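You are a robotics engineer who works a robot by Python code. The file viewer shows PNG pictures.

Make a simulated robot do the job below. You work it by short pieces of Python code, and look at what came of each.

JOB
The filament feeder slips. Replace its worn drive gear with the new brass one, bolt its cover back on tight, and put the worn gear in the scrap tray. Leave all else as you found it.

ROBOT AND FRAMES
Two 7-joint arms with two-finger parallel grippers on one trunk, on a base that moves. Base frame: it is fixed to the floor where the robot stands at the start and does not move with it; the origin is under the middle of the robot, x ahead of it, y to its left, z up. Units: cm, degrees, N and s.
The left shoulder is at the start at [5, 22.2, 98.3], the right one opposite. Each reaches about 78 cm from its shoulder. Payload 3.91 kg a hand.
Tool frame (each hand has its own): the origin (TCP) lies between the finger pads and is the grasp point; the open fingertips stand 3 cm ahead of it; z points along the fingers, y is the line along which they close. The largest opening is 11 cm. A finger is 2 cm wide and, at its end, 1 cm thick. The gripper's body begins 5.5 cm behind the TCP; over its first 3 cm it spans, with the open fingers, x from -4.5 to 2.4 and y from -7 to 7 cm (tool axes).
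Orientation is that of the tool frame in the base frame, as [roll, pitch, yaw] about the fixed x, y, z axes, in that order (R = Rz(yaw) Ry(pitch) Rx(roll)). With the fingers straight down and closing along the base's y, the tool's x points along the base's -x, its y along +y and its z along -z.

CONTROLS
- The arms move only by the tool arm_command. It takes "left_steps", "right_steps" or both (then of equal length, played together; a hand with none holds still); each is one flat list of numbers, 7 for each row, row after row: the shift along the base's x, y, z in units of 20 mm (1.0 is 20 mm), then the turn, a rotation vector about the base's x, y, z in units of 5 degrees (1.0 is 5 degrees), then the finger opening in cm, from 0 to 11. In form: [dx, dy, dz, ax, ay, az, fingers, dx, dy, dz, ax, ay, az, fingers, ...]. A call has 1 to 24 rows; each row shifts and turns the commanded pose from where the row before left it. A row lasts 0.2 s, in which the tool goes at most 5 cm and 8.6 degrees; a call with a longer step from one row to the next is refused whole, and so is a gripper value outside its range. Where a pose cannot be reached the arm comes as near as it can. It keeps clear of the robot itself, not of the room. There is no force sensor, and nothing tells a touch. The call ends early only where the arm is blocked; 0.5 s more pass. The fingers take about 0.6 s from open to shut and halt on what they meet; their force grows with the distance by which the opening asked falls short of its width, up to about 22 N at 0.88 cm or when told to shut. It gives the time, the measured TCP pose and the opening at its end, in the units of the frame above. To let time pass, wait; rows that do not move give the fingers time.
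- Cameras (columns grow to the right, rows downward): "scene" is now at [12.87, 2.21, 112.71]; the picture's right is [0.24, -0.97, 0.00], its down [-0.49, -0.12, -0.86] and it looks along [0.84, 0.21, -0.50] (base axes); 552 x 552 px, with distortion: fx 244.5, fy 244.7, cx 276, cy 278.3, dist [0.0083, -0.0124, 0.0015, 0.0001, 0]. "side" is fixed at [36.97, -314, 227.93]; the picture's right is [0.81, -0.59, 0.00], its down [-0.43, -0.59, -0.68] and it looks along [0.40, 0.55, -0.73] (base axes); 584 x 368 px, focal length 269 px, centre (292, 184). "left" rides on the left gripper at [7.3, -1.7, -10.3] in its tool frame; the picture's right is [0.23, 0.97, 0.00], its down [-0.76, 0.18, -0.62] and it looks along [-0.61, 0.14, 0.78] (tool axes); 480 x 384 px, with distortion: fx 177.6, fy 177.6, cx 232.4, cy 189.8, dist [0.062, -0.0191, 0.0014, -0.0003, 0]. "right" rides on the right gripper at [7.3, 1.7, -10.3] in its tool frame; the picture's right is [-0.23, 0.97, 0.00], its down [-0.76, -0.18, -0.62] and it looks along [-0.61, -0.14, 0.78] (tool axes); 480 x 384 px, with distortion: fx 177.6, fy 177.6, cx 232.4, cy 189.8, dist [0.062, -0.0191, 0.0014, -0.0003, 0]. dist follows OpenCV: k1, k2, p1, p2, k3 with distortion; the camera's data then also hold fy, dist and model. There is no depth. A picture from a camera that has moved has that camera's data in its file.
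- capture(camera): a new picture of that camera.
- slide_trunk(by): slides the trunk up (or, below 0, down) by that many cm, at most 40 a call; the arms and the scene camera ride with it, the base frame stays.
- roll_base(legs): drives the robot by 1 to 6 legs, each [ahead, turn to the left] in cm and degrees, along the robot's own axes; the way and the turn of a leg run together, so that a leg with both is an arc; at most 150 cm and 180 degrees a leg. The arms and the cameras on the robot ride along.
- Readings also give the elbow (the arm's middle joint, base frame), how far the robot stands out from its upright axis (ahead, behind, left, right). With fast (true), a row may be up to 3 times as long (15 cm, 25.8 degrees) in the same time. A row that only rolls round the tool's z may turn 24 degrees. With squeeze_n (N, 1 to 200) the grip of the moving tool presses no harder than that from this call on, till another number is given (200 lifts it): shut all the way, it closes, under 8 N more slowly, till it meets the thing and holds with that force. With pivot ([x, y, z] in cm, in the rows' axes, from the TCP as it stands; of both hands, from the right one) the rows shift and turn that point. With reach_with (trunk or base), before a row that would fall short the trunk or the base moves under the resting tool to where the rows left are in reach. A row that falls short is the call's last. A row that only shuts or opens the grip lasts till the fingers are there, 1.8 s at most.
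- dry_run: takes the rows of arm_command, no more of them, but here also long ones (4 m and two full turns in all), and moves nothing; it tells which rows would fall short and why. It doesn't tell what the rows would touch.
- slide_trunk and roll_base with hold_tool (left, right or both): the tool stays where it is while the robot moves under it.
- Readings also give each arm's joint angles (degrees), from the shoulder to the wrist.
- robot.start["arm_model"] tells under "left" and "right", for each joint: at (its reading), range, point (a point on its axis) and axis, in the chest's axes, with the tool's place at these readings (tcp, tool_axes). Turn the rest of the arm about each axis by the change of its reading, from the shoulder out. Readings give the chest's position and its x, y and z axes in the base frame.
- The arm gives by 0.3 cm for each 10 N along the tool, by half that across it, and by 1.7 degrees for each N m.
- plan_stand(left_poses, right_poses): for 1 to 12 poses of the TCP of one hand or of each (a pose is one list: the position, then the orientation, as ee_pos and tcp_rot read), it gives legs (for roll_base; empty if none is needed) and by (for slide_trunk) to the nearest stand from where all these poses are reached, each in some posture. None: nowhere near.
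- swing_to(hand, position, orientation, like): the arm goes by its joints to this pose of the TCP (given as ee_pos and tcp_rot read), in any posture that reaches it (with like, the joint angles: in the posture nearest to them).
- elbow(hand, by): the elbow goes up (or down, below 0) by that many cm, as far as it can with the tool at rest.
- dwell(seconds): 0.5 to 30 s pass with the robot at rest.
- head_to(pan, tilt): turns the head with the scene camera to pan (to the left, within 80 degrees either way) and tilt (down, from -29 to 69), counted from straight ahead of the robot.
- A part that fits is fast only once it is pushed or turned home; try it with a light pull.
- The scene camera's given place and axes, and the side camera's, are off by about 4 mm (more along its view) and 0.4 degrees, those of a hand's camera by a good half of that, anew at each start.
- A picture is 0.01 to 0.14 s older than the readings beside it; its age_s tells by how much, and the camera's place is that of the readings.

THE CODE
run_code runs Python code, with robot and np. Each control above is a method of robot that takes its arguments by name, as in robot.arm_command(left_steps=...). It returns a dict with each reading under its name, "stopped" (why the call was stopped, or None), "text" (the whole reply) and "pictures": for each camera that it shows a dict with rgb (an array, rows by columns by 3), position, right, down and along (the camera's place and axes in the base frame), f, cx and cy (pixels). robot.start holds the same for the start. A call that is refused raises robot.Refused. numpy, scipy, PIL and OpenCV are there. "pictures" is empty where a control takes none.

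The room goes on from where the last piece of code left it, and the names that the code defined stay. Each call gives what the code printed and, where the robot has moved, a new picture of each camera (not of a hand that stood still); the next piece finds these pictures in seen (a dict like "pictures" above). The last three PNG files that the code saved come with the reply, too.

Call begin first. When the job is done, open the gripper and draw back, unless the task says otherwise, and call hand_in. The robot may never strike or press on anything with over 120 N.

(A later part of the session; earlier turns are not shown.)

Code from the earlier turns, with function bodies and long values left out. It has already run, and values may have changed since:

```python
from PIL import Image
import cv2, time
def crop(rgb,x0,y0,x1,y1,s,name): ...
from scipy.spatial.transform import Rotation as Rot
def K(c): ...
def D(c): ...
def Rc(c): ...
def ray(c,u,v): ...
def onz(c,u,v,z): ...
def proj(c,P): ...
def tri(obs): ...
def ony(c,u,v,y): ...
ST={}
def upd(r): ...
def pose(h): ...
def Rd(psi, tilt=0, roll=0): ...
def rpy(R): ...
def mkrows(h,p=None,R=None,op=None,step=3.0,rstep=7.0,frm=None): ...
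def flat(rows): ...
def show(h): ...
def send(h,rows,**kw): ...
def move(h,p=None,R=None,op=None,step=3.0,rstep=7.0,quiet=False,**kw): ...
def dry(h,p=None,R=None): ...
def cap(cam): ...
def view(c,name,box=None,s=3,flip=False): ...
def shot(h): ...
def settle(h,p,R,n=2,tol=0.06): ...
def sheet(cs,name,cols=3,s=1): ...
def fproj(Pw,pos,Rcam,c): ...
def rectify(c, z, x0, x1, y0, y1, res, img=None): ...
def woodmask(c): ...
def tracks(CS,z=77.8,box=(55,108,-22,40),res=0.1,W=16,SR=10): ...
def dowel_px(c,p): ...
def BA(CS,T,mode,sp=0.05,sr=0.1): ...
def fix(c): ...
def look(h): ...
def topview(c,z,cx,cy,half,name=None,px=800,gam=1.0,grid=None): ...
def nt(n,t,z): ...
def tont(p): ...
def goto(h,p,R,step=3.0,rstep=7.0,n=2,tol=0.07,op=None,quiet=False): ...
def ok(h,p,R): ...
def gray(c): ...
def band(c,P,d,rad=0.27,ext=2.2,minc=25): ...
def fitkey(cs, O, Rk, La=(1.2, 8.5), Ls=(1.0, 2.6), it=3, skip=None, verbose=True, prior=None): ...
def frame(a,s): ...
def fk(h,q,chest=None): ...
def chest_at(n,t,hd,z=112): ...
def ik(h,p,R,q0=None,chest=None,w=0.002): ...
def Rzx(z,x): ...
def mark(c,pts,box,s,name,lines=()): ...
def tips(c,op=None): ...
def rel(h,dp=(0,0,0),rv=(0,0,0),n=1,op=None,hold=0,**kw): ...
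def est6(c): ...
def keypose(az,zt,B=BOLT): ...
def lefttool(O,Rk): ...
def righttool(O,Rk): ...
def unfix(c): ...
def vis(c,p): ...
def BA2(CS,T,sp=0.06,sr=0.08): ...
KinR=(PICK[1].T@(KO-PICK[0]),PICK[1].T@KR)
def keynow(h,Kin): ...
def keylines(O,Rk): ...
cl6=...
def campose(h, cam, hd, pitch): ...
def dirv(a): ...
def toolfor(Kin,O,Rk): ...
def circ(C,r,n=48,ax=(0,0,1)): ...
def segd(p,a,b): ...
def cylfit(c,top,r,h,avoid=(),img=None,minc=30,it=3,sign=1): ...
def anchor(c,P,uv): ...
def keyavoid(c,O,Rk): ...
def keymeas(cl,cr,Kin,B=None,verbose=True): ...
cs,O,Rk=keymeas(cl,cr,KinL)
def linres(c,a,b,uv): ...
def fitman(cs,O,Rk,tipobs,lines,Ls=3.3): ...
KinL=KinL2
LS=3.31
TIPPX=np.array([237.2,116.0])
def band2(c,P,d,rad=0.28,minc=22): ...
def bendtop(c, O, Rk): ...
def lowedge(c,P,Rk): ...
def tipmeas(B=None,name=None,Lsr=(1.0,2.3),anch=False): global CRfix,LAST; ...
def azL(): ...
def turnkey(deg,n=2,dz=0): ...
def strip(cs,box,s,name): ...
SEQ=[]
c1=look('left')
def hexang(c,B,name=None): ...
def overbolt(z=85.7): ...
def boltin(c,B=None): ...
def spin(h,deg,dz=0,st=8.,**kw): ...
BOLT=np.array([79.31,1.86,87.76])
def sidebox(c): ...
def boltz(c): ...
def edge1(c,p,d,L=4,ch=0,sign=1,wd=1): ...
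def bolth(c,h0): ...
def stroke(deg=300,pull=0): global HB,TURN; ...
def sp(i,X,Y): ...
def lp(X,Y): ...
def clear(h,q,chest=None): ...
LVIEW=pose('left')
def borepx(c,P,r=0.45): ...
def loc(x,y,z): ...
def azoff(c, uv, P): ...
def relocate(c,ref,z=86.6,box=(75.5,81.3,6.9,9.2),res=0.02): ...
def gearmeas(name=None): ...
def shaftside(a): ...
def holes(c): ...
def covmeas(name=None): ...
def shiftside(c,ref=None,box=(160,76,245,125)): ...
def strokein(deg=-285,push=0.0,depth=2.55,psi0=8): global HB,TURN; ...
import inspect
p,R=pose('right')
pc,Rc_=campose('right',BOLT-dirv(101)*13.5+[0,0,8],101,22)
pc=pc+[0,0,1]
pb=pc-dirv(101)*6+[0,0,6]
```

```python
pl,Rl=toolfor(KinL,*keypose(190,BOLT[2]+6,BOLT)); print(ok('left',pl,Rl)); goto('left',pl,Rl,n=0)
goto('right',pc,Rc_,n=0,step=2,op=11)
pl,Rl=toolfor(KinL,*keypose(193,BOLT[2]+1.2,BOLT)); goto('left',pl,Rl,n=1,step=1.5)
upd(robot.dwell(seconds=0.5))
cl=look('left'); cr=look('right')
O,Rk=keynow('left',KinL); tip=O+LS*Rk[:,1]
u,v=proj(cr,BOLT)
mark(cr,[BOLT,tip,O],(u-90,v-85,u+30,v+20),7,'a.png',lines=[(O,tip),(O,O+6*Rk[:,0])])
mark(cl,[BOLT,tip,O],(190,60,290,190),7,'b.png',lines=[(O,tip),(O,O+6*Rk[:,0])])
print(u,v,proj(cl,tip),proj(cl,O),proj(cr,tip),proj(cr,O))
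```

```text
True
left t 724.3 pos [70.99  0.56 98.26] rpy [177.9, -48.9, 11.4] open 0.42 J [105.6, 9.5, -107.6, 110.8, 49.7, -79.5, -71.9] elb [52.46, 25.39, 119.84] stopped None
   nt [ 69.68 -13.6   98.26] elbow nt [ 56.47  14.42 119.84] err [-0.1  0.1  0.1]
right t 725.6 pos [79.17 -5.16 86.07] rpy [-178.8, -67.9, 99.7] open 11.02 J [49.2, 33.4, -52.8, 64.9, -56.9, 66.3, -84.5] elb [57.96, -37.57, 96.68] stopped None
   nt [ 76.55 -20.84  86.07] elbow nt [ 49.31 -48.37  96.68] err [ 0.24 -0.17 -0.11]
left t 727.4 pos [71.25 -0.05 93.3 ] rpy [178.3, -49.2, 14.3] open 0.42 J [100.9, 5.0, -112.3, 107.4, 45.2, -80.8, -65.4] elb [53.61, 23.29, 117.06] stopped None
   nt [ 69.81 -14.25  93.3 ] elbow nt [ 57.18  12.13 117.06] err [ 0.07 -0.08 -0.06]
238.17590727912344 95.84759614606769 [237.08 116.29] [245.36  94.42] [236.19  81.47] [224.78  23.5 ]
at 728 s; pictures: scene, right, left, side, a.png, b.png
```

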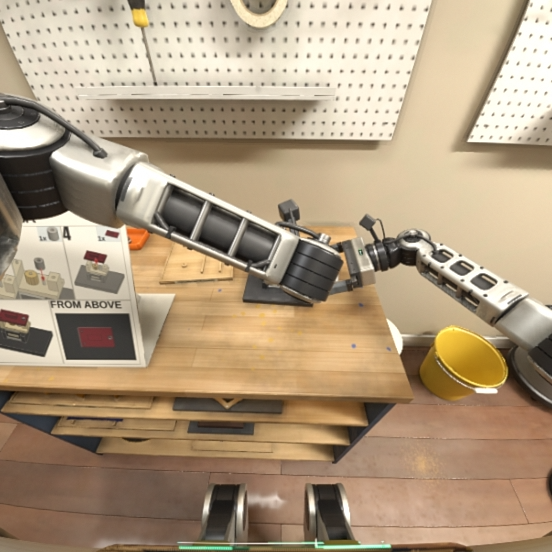

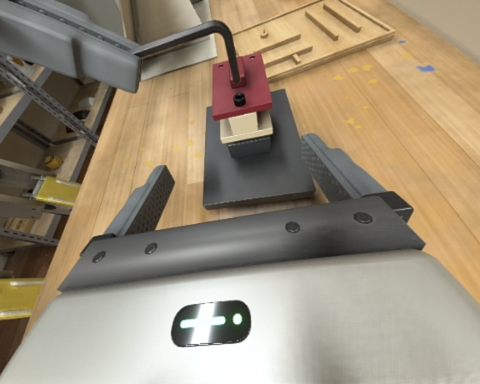

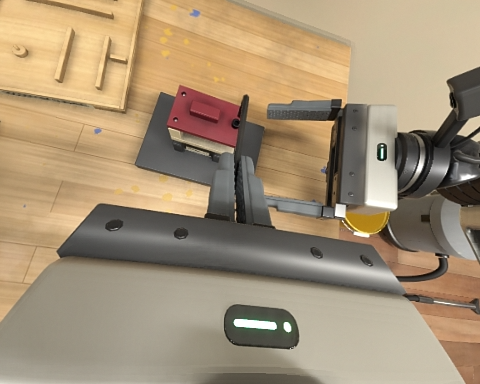

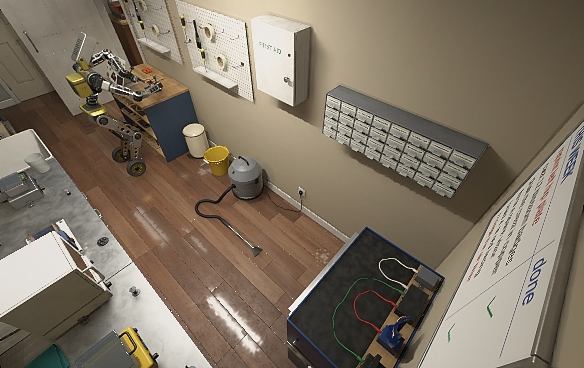

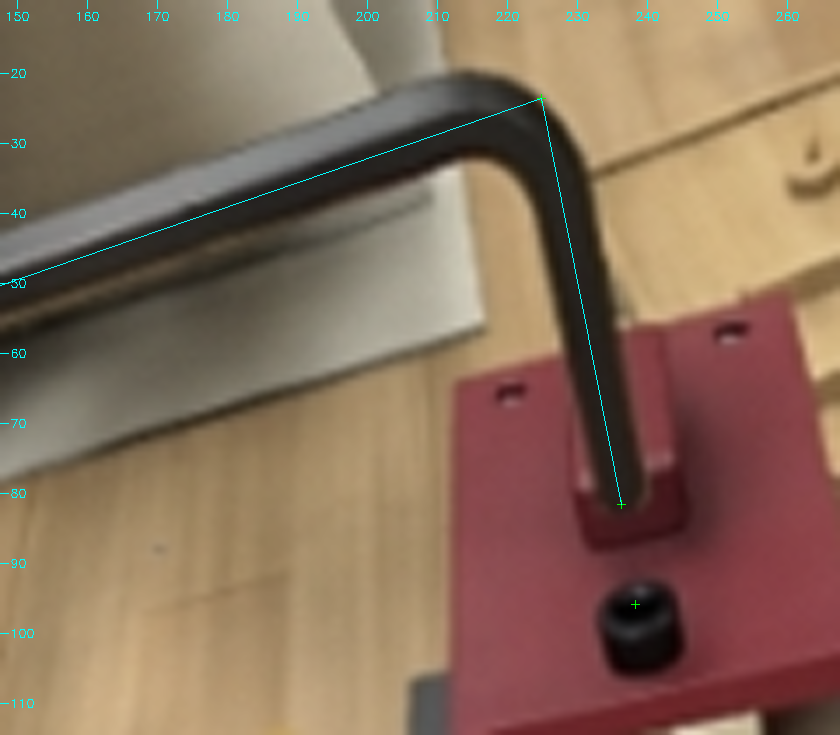

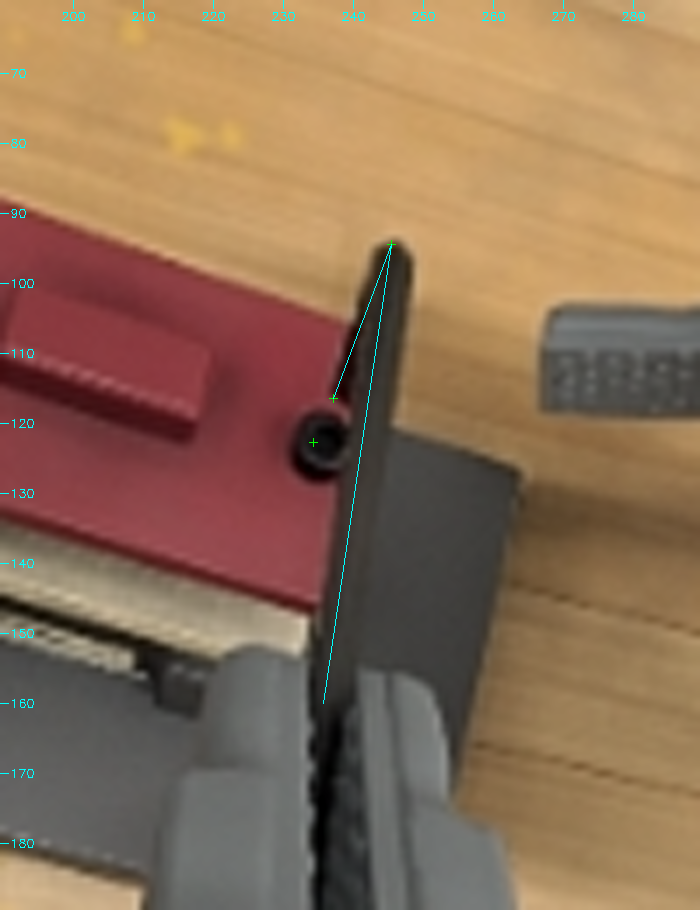

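```python
e=tipmeas(name='tm.png')
cl,cr=LAST
def gview(c,box,s,name,gam=0.5):
    k=dict(c); k['rgb']=(255*(c['rgb']/255.)**gam).astype(np.uint8); view(k,name,box,s)
gview(cl,(222,88,258,134),18,'b.png')
gview(cr,(215,60,255,110),16,'a.png')
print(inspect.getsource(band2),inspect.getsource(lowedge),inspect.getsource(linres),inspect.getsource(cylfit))
```

```text
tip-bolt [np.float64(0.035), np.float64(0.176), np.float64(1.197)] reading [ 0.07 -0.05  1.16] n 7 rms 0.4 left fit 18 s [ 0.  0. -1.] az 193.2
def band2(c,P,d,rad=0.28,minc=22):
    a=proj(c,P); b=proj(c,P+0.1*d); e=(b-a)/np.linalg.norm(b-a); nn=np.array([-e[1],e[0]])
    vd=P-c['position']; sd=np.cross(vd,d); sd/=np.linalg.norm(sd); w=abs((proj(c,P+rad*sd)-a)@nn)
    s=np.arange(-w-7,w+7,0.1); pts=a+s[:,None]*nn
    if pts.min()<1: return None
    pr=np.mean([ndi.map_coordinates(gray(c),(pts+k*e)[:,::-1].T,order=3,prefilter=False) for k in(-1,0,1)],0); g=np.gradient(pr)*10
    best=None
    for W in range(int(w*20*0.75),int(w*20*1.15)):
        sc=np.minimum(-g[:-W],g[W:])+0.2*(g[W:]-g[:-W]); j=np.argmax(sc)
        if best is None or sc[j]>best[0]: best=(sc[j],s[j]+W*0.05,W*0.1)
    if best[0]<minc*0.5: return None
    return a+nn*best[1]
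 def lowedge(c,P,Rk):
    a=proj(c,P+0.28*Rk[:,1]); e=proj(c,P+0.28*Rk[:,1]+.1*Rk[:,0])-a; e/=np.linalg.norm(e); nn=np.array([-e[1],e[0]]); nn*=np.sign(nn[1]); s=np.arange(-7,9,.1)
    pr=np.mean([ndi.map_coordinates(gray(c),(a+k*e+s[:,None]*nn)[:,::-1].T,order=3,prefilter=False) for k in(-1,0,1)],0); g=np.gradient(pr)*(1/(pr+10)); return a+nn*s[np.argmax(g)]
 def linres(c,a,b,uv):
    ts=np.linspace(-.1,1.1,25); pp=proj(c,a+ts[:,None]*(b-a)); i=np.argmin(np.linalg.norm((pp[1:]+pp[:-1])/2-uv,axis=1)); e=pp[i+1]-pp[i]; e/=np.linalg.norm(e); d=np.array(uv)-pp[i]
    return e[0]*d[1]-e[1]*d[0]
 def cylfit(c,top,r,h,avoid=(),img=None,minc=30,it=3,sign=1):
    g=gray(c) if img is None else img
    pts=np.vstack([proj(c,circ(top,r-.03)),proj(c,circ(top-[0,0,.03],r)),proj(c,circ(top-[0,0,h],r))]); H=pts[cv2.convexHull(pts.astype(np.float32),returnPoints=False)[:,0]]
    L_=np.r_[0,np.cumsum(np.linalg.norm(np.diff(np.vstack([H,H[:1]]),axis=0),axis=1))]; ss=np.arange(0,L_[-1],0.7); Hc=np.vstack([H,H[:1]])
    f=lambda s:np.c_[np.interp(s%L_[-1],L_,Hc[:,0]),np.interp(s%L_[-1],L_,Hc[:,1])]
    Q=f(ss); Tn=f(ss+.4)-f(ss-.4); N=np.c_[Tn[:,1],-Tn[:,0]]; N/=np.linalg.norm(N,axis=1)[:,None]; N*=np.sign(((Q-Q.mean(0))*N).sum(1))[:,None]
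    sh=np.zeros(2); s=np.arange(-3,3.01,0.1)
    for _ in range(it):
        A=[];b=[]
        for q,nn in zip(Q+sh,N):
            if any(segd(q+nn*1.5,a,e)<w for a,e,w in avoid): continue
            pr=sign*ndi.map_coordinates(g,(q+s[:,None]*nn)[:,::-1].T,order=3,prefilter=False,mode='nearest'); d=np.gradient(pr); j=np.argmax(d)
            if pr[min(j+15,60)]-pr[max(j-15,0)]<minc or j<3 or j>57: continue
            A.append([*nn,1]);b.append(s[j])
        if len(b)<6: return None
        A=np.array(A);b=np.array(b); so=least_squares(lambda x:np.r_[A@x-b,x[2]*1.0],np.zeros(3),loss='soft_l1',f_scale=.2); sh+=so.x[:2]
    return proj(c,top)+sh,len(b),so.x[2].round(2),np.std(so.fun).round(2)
at 728 s; pictures: tm.png, b.png, a.png
```

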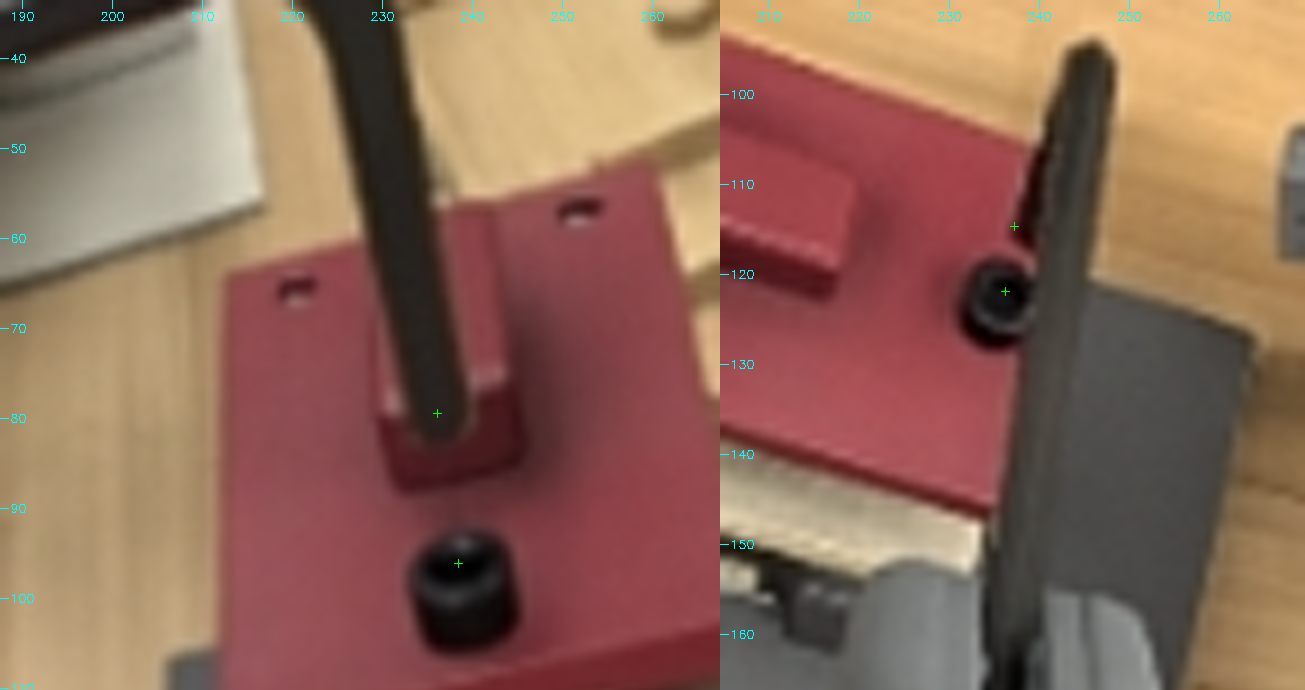

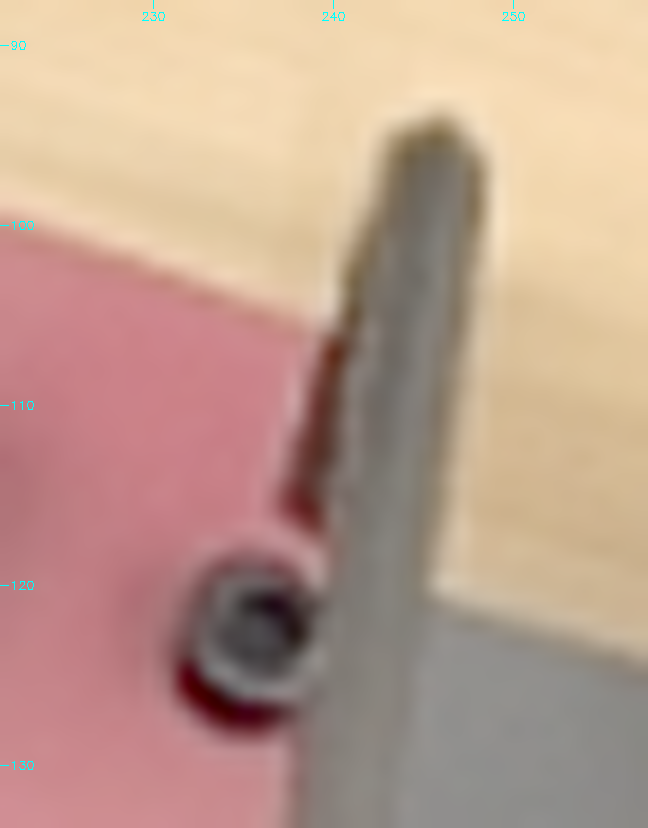

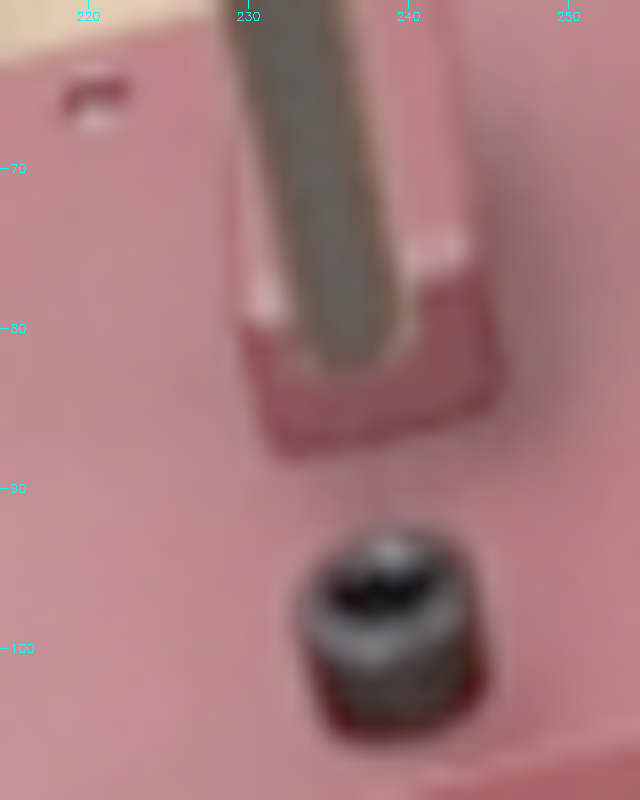

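```python
L=[]
for k,v in list(globals().items()):
    if k.startswith('_'): continue
    if isinstance(v,dict) and 'rgb' in v and v.get('h')=='left': L.append((k,v))
    elif isinstance(v,(list,tuple)) and len(v)<40:
        for i,w in enumerate(v):
            if isinstance(w,dict) and 'rgb' in w and w.get('h')=='left': L.append((f'{k}[{i}]',w))
            elif isinstance(w,(list,tuple)):
                for j,x in enumerate(w):
                    if isinstance(x,dict) and 'rgb' in x and x.get('h')=='left': L.append((f'{k}[{i}][{j}]',x))
print([(k,v['tp'].round(1)) for k,v in L]); print(type(LVIEW), LVIEW if not isinstance(LVIEW,dict) else LVIEW.keys())
ims=[]
for k,v in L[:12]:
    im=cv2.resize((255*(v['rgb'][85:170,222:260]/255.)**.6).astype(np.uint8),None,fx=7,fy=7,interpolation=cv2.INTER_CUBIC)
    cv2.drawMarker(im,(int((237.2-222+.5)*7),int((116-85+.5)*7)),(0,255,0),cv2.MARKER_CROSS,9,1); cv2.putText(im,k,(4,14),0,.5,(0,0,255),1); ims.append(im)
while len(ims)%6: ims.append(ims[0]*0)
Image.fromarray(np.vstack([np.hstack(ims[i:i+6]) for i in range(0,len(ims),6)])).save('a.png')
```

```text
[('CF[9]', array([75. ,  2.9, 97.1])), ('CF[10]', array([76.,  4., 95.])), ('CF[11]', array([76.9,  2.9, 96. ])), ('CF[12]', array([77.1,  3.1, 95. ])), ('CF[13]', array([76.1,  3. , 96.1])), ('CF[14]', array([76.9,  2. , 94.9])), ('CF[15]', array([77. ,  1.9, 96.1])), ('a', array([63.6,  4.3, 84.9])), ('c1', array([74.2, -4.6, 93.3])), ('CL[0]', array([75. ,  2.9, 97.1])), ('CL[1]', array([76.,  4., 95.])), ('CL[2]', array([76.9,  2.9, 96. ])), ('CL[3]', array([77.1,  3.1, 95. ])), ('CL[4]', array([76.1,  3. , 96.1])), ('CL[5]', array([76.9,  2. , 94.9])), ('CL[6]', array([77. ,  1.9, 96.1])), ('ALL[17]', array([75. ,  2.9, 97.1])), ('ALL[18]', array([76.,  4., 95.])), ('ALL[19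]', array([76.9,  2.9, 96. ])), ('ALL[20]', array([77.1,  3.1, 95. ])), ('ALL[21]', array([76.1,  3. , 96.1])), ('ALL[22]', array([76.9,  2. , 94.9])), ('ALL[23]', array([77. ,  1.9, 96.1])), ('AF[17]', array([75. ,  2.9, 97.1])), ('AF[18]', array([76.,  4., 95.])), ('AF[19]', array([76.9,  2.9, 96. ])), ('AF[20]', array([77.1,  3.1, 95. ])), ('AF[21]', array([76.1,  3. , 96.1])), ('AF[22]', array([76.9,  2. , 94.9])), ('AF[23]', array([77. ,  1.9, 96.1])), ('cl', array([71.2, -0.1, 93.3])), ('cl2', array([66.2,  0.2, 96.8])), ('cl3', array([66.3, -1.5, 95.5])), ('cl4', array([66.3, -1.5, 95.5])), ('cl5', array([66.3, -1.5, 95.5])), ('cl6', array([66.3, -1.5, 95.5])), ('cs[0]', array([71.5, -0.1, 94. ])), ('LAST[0]', array([71.2, -0.1, 93.3])), ('SEQ[0]', array([72.3, -2.7, 91.7])), ('SEQ[1]', array([72.7, -3.3, 91.7])), ('SEQ[2]', array([73. , -3.7, 91.8])), ('SEQ[3]', array([73.5, -4.2, 91.7])), ('SEQ[4]', array([74. , -4.5, 91.6])), ('SEQ[5]', array([74.4, -4.8, 91.5])), ('SV[0]', array([63.6,  4.3, 84.8])), ('SREF', array([63.3,  4.4, 84.9])), ('LV', array([63.4,  4.2, 84.9])), ('LV2', array([63.4,  4.2, 84.9])), ('GSIDE', array([63.6,  4.3, 84.8]))]
<class 'tuple'> (array([63.4 ,  4.23, 84.9 ]), array([[ 0.33, -0.26,  0.91],
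       [-0.09, -0.96, -0.25],
       [ 0.94, -0.  , -0.34]]))
at 728 s; pictures: a.png
```

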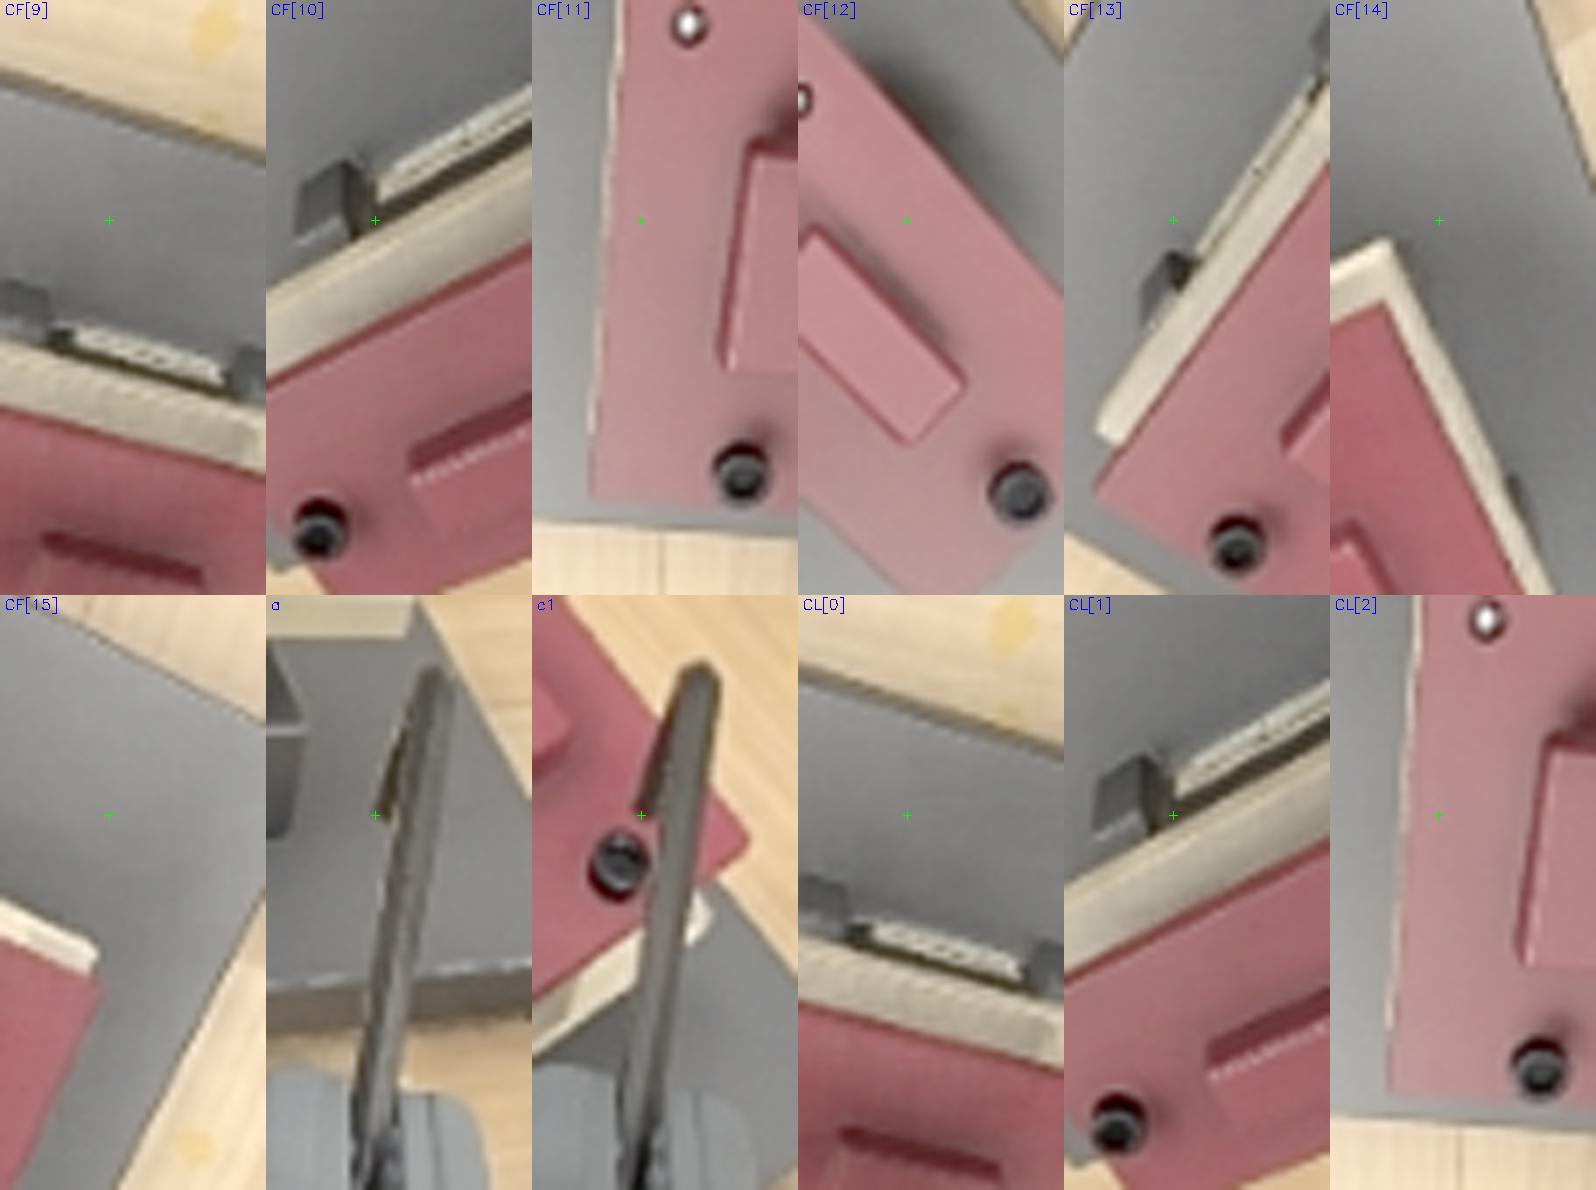

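```python
ims=[]
for k,v in [('cl6',cl6),('cs0',cs[0]),('SEQ0',SEQ[0]),('SEQ5',SEQ[5]),('c1',c1),('now',LAST[0])]:
    s=12
    im=cv2.resize((255*(v['rgb'][88:170,230:252]/255.)**.6).astype(np.uint8),None,fx=s,fy=s,interpolation=cv2.INTER_CUBIC)
    for uv in [(237.2,116),(245.4,94.4),(236,160)]:
        cv2.drawMarker(im,(int((uv[0]-230+.5)*s),int((uv[1]-88+.5)*s)),(0,255,0),cv2.MARKER_CROSS,9,1)
    cv2.putText(im,k,(4,14),0,.5,(0,0,255),1); ims.append(im)
Image.fromarray(np.hstack(ims)).save('a.png')
```

```text
at 728 s; pictures: a.png
```

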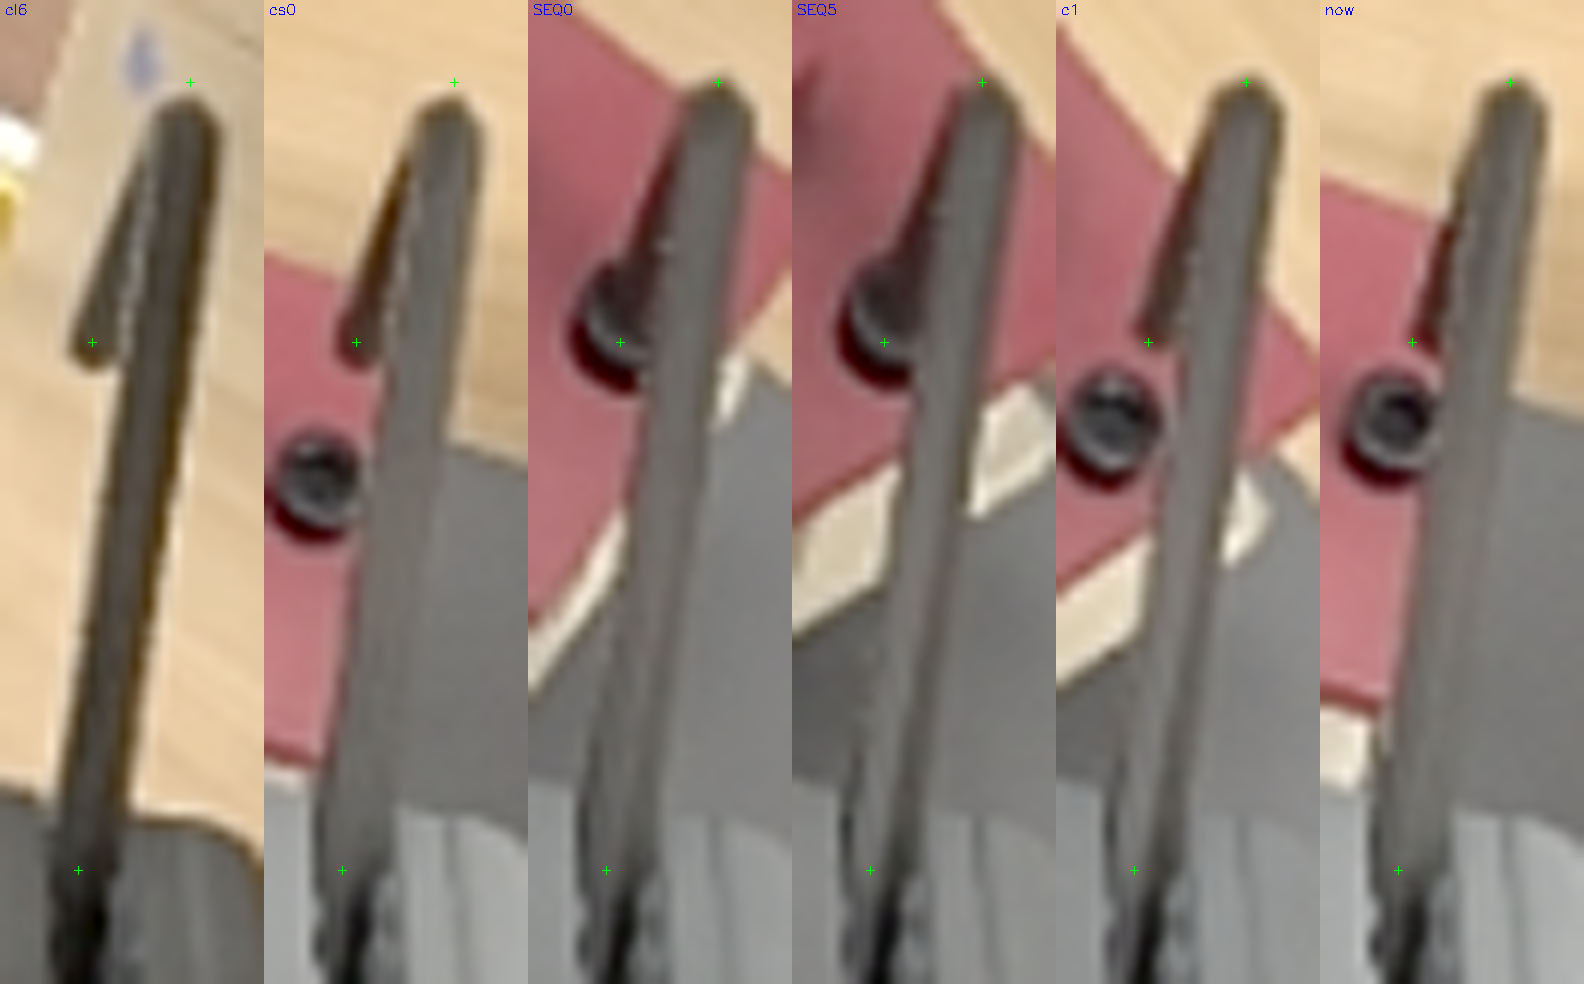

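```python
cl,cr=LAST
cs_,O,Rk=keymeas(cl,cr,KinL)
lines=[]
for l in np.linspace(1.0,2.6,5):
    o=band2(cs_[1],O+l*Rk[:,1],Rk[:,1]); 
    if o is not None: lines.append((1,1,o))
for l in np.linspace(1.2,4.0,5):
    o=band2(cs_[1],O+l*Rk[:,0],Rk[:,0]); 
    if o is not None: lines.append((1,0,o))
print([(i,a,u.round(1)) for i,a,u in lines])
ll=[(0,0,np.array(x)) for x in [(245.3,99),(242.0,120.5),(237.3,155)]]
O2,R2,L2=fitman(cs_,O,Rk,[(0,np.array([239.3,114.6])),(1,np.array([236.2,81.0]))],lines+ll,Ls=LS)
print(O2-O,R2, O2+L2*R2[:,1]-BOLT, np.degrees(Rot.from_matrix(R2@Rk.T).as_rotvec()))
t2=O2+L2*R2[:,1]
u,v=proj(cs_[1],BOLT)
mark(cs_[1],[BOLT,t2,O2],(u-100,v-85,u+30,v+20),7,'a.png',lines=[(O2,t2),(O2,O2+6*R2[:,0])])
mark(cs_[0],[BOLT,t2,O2],(220,85,265,170),11,'b.png',lines=[(O2,t2),(O2,O2+6*R2[:,0])])
```

```text
left bolt px (array([236.21, 121.83]), 18, np.float64(-0.11), np.float64(0.06)) shift [ 2.  -0.8]
right bolt px (array([238.41,  96.02]), 65, np.float64(-0.45), np.float64(0.62)) shift [-0.   -0.01]
[(1, 1, array([229.2,  44.5])), (1, 1, array([230.8,  51.8])), (1, 1, array([232.1,  58.8])), (1, 1, array([233.4,  65.3])), (1, 1, array([234.7,  71.5])), (1, 0, array([206.5,  33.7])), (1, 0, array([193.5,  32.7])), (1, 0, array([184.2,  41.5])), (1, 0, array([173.4,  45.4])), (1, 0, array([162.6,  49. ]))]
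res [-0.04  0.18  0.69 -0.19 -0.3  -0.28 -0.07  0.06  0.08 -1.91  3.8  -1.04 -0.69 -0.2  -0.14  0.15  0.02] Ls 3.1983553914136844
[-0.08  0.15 -0.07] [[-0.97  0.04  0.24]
 [-0.24 -0.04 -0.97]
 [-0.03 -1.    0.05]] [ 0.11 -0.03  1.2 ] [-2.27 -2.12  0.6 ]
at 728 s; pictures: a.png, b.png
```

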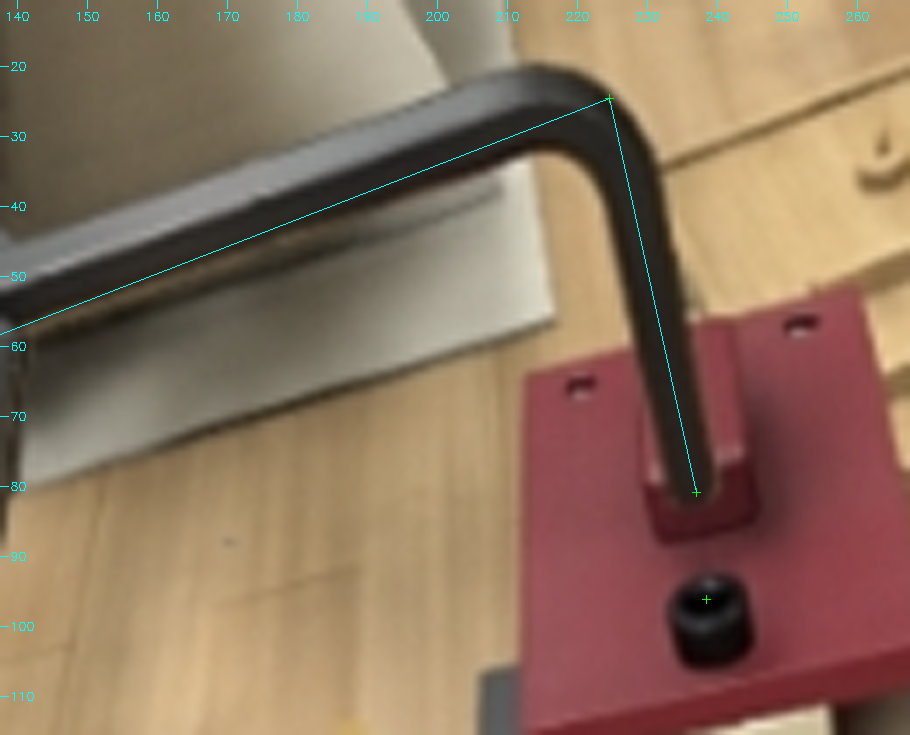

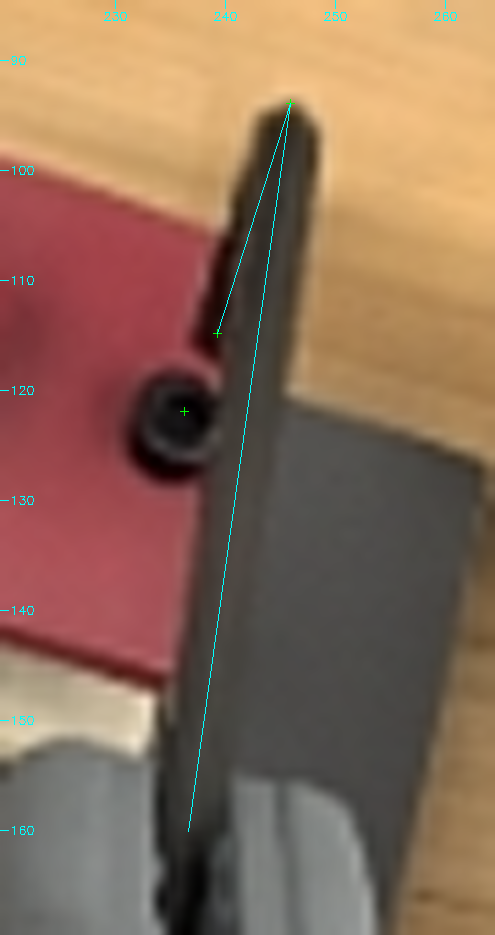

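```python
g=gray(cs_[1])
for u_ in (150,165,180,195,205): print(u_,[(v_,int(g[v_,u_])) for v_ in range(int(48-(u_-150)*.36)-9,int(48-(u_-150)*.36)+10)])
g=gray(cs_[0])
for v_ in (100,115,119,150): print(v_,[(u_,int(g[v_,u_])) for u_ in range(232,252)])
gview(cs_[1],(135,10,245,70),11,'a.png',0.6)
```

```text
150 [(39, 95), (40, 93), (41, 89), (42, 104), (43, 134), (44, 133), (45, 133), (46, 138), (47, 141), (48, 78), (49, 44), (50, 43), (51, 41), (52, 41), (53, 45), (54, 72), (55, 85), (56, 56), (57, 39)]
165 [(33, 111), (34, 107), (35, 103), (36, 100), (37, 126), (38, 151), (39, 152), (40, 152), (41, 156), (42, 133), (43, 69), (44, 44), (45, 48), (46, 48), (47, 46), (48, 50), (49, 73), (50, 85), (51, 69)]
180 [(28, 135), (29, 131), (30, 126), (31, 112), (32, 128), (33, 145), (34, 146), (35, 145), (36, 139), (37, 93), (38, 47), (39, 40), (40, 43), (41, 42), (42, 40), (43, 55), (44, 84), (45, 78), (46, 62)]
195 [(22, 190), (23, 189), (24, 191), (25, 179), (26, 134), (27, 133), (28, 137), (29, 138), (30, 133), (31, 113), (32, 60), (33, 36), (34, 40), (35, 42), (36, 42), (37, 38), (38, 48), (39, 85), (40, 118)]
205 [(19, 139), (20, 140), (21, 136), (22, 120), (23, 127), (24, 135), (25, 134), (26, 136), (27, 128), (28, 86), (29, 44), (30, 39), (31, 41), (32, 42), (33, 41), (34, 35), (35, 59), (36, 115), (37, 146)]
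100 [(232, 201), (233, 198), (234, 197), (235, 196), (236, 198), (237, 199), (238, 195), (239, 197), (240, 200), (241, 172), (242, 99), (243, 63), (244, 52), (245, 51), (246, 64), (247, 67), (248, 92), (249, 218), (250, 232), (251, 230)]
115 [(232, 154), (233, 154), (234, 155), (235, 155), (236, 152), (237, 95), (238, 44), (239, 37), (240, 58), (241, 56), (242, 60), (243, 63), (244, 69), (245, 69), (246, 96), (247, 159), (248, 169), (249, 170), (250, 170), (251, 171)]
119 [(232, 121), (233, 88), (234, 59), (235, 58), (236, 60), (237, 61), (238, 94), (239, 132), (240, 77), (241, 66), (242, 63), (243, 71), (244, 69), (245, 80), (246, 142), (247, 173), (248, 171), (249, 170), (250, 170), (251, 167)]
150 [(232, 218), (233, 212), (234, 73), (235, 80), (236, 59), (237, 61), (238, 71), (239, 70), (240, 70), (241, 71), (242, 74), (243, 76), (244, 75), (245, 76), (246, 75), (247, 77), (248, 76), (249, 74), (250, 75), (251, 75)]
at 728 s; pictures: a.png
```

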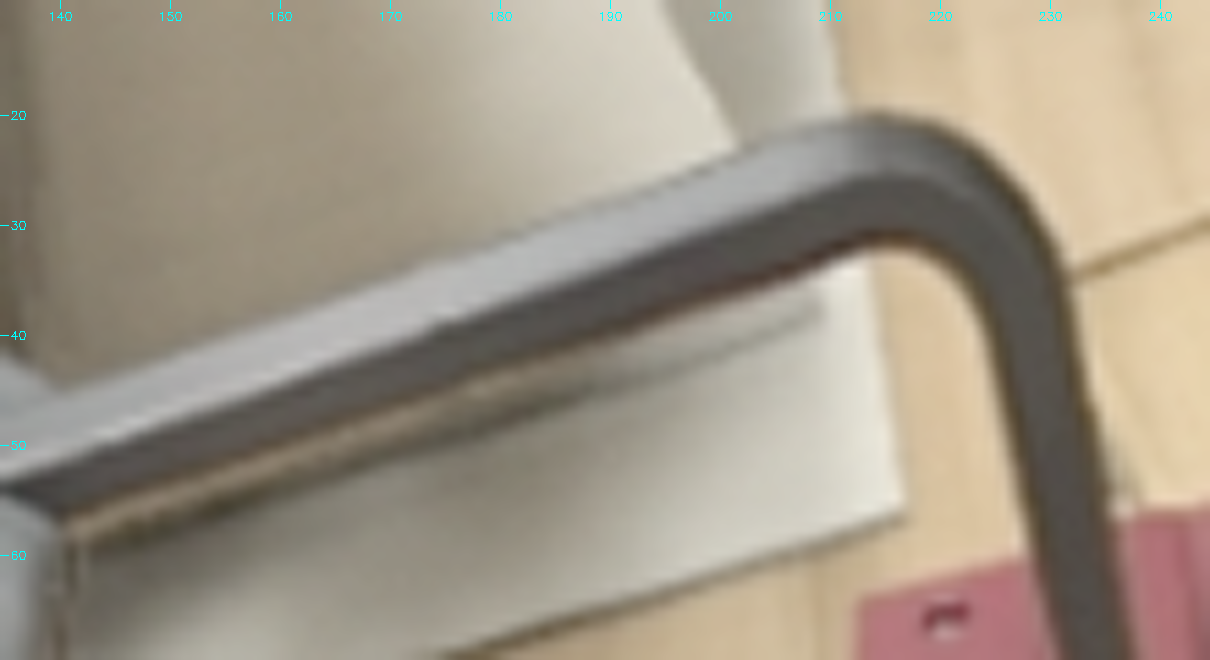

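```python
lines=[l for l in lines if l[1]==1]+[(1,0,np.array(x)) for x in [(150,47.9),(165,42.8),(180,37.4),(195,32.2),(205,28.6)]]
ll=[(0,0,np.array(x)) for x in [(245.2,100),(242.6,119),(237.8,150)]]
O2,R2,L2=fitman(cs_,O,Rk,[(0,np.array([239.3,114.6])),(1,np.array([236.2,81.0]))],lines+ll,Ls=LS)
print(O2-O,R2.round(3), O2+L2*R2[:,1]-BOLT, np.degrees(Rot.from_matrix(R2@Rk.T).as_rotvec()))
t2=O2+L2*R2[:,1]
u,v=proj(cs_[1],BOLT)
mark(cs_[1],[BOLT,t2,O2],(u-100,v-85,u+30,v+20),7,'a.png',lines=[(O2,t2),(O2,O2+6*R2[:,0])])
print(cl['tp'],pose('left')[0])
```

```text
res [ 0.01  0.37  0.29 -0.2   0.07 -0.06 -0.   -0.   -0.11  0.   -0.06  0.09 -0.02 -0.01  0.09 -0.13  0.05] Ls 3.3101161200879052
[-0.03  0.15  0.05] [[-0.97  0.02  0.23]
 [-0.23 -0.04 -0.97]
 [-0.01 -1.    0.04]] [ 0.09 -0.04  1.22] [-2.44 -0.81 -0.06]
[71.25 -0.06 93.31] [71.25 -0.06 93.31]
at 728 s; pictures: a.png
```

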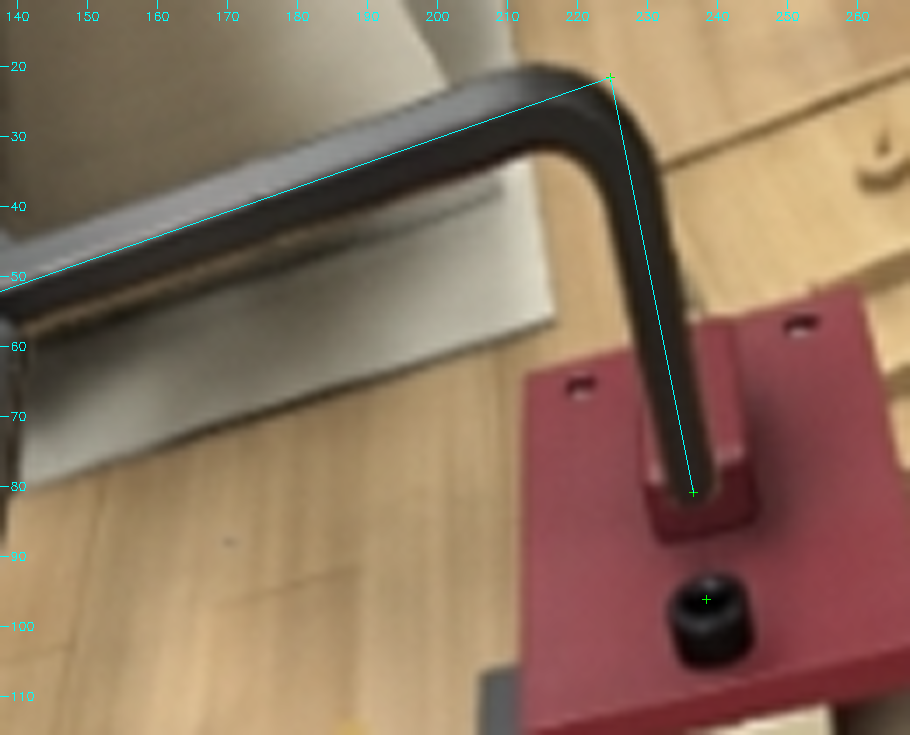

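```python
KinL_old=KinL; p,R=cl['tp'],cl['tR']
KinL=(R.T@(O2-p),R.T@R2); TIPPX=np.array([239.3,114.7]); print(KinL)
pr2=pc-dirv(101)*7+dirv(11)*3+[0,0,2]
goto('right',pr2,Rc_,n=0,step=2,op=11)
for az in (208,224.5):
    pl,Rl=toolfor(KinL,*keypose(az,BOLT[2]+1.2,BOLT)); print(ok('left',pl,Rl)); goto('left',pl,Rl,n=0,step=1.5)
upd(robot.dwell(seconds=0.5))
e=tipmeas(name='tm.png')
```

```text
(array([ 4.67, -0.16,  6.98]), array([[-0.66, -0.75,  0.02],
       [ 0.  ,  0.02,  1.  ],
       [-0.75,  0.66, -0.01]]))
right t 729.2 pos [ 83.06 -11.34  88.38] rpy [179.7, -67.9, 101.2] open 11.02 J [55.4, 35.7, -52.5, 53.5, -52.5, 76.9, -89.9] elb [59.51, -38.24, 98.85] stopped None
   nt [ 79.13 -27.67  88.38] elbow nt [ 50.69 -49.34  98.85] err [-0.15 -0.05  0.2 ]
True
left t 730.3 pos [71.93 -2.05 93.36] rpy [-178.2, -48.5, 26.1] open 0.42 J [98.5, -5.8, -109.3, 93.8, 53.7, -91.8, -61.8] elb [54.39, 17.86, 116.02] stopped None
   nt [ 70.08 -16.35  93.36] elbow nt [ 56.86   6.66 116.02] err [-0.1   0.14  0.02]
True
left t 731.4 pos [73.46 -4.18 93.42] rpy [-177.7, -48.8, 42.9] open 0.42 J [94.7, -17.5, -107.5, 72.6, 59.2, -100.4, -58.9] elb [54.2, 11.75, 113.78] stopped None
   nt [ 71.15 -18.74  93.42] elbow nt [ 55.45   0.71 113.78] err [-0.02 -0.08  0.08]
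tip-bolt [np.float64(0.104), np.float64(-0.046), np.float64(1.302)] reading [-0.05 -0.09  1.25] n 7 rms 0.77 left fit 16 s [-0.  0. -1.] az 224.7
at 732 s; pictures: scene, right, left, side, tm.png
```

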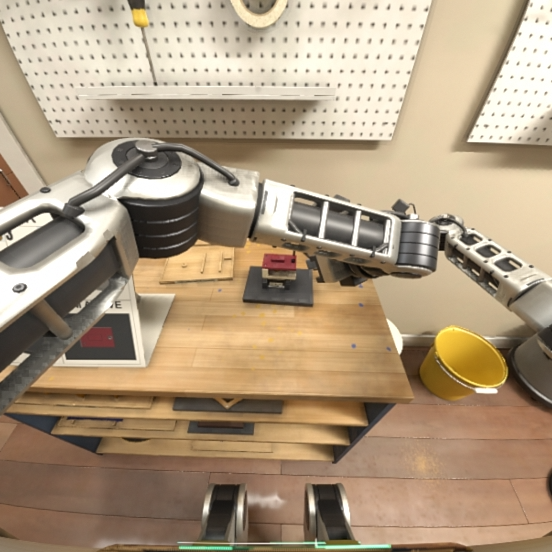

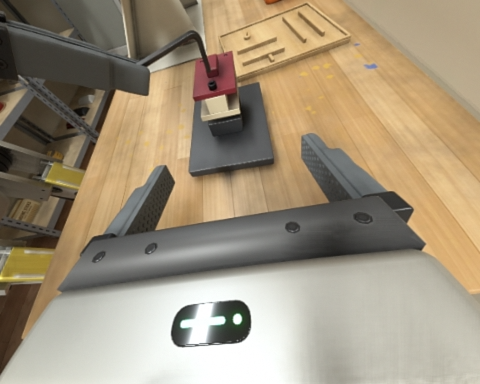

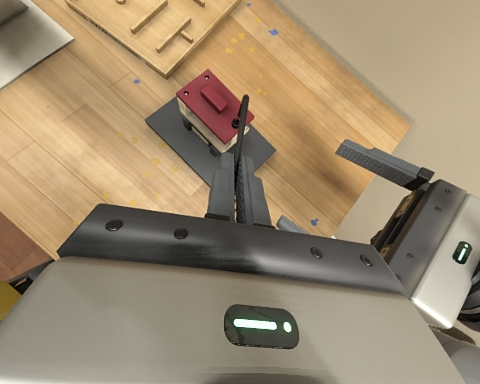

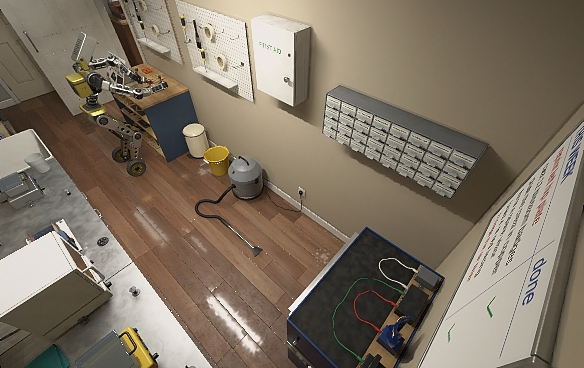

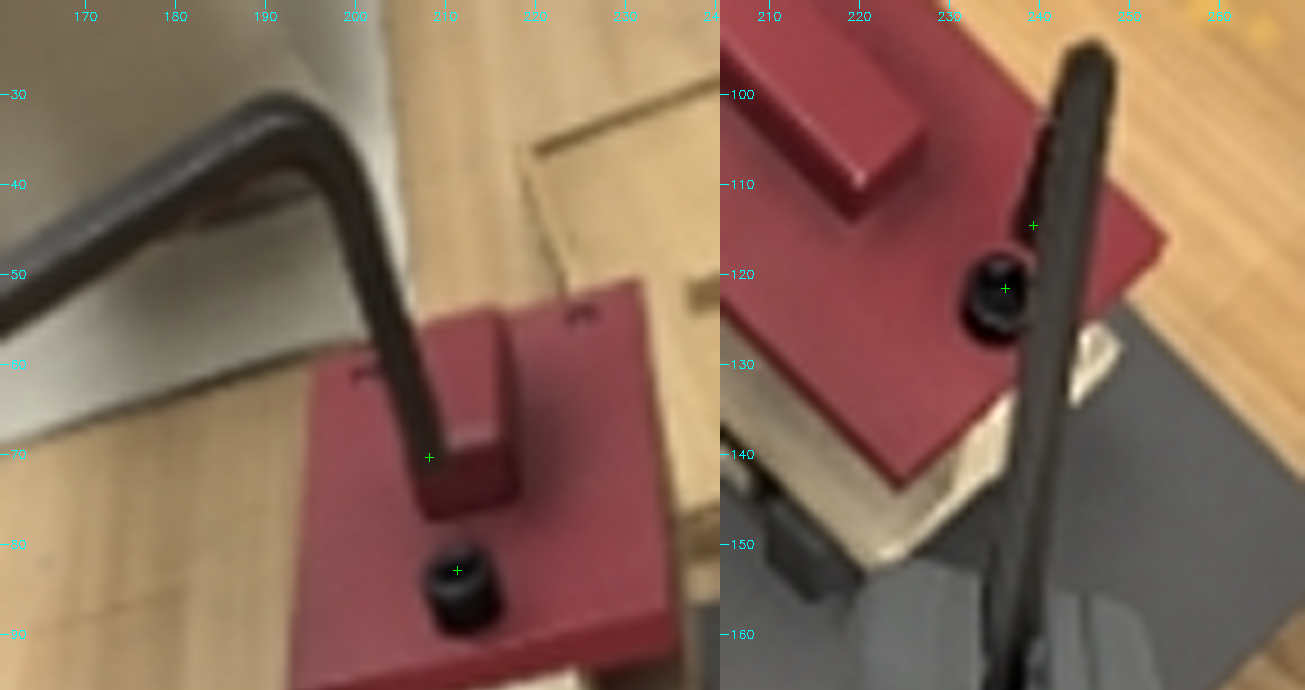

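```python
rel('left',(-e[0],-e[1],0.35-e[2]),n=2,hold=3); upd(robot.dwell(seconds=0.5))
e=tipmeas(name='tm.png'); show('left')
```

```text
tip-bolt [np.float64(0.165), np.float64(-0.19), np.float64(0.368)] reading [-0.01 -0.21  0.24] n 7 rms 0.16 left fit 19 s [-0.  0. -1.] az 224.7
left t 733.4 pos [73.5  -4.33 92.39] rpy [-177.7, -48.8, 42.8] open 0.42 J [93.6, -17.8, -108.4, 72.0, 58.4, -99.7, -58.6] elb [54.24, 11.47, 113.19] stopped None
at 733 s; pictures: scene, left, side, tm.png
```

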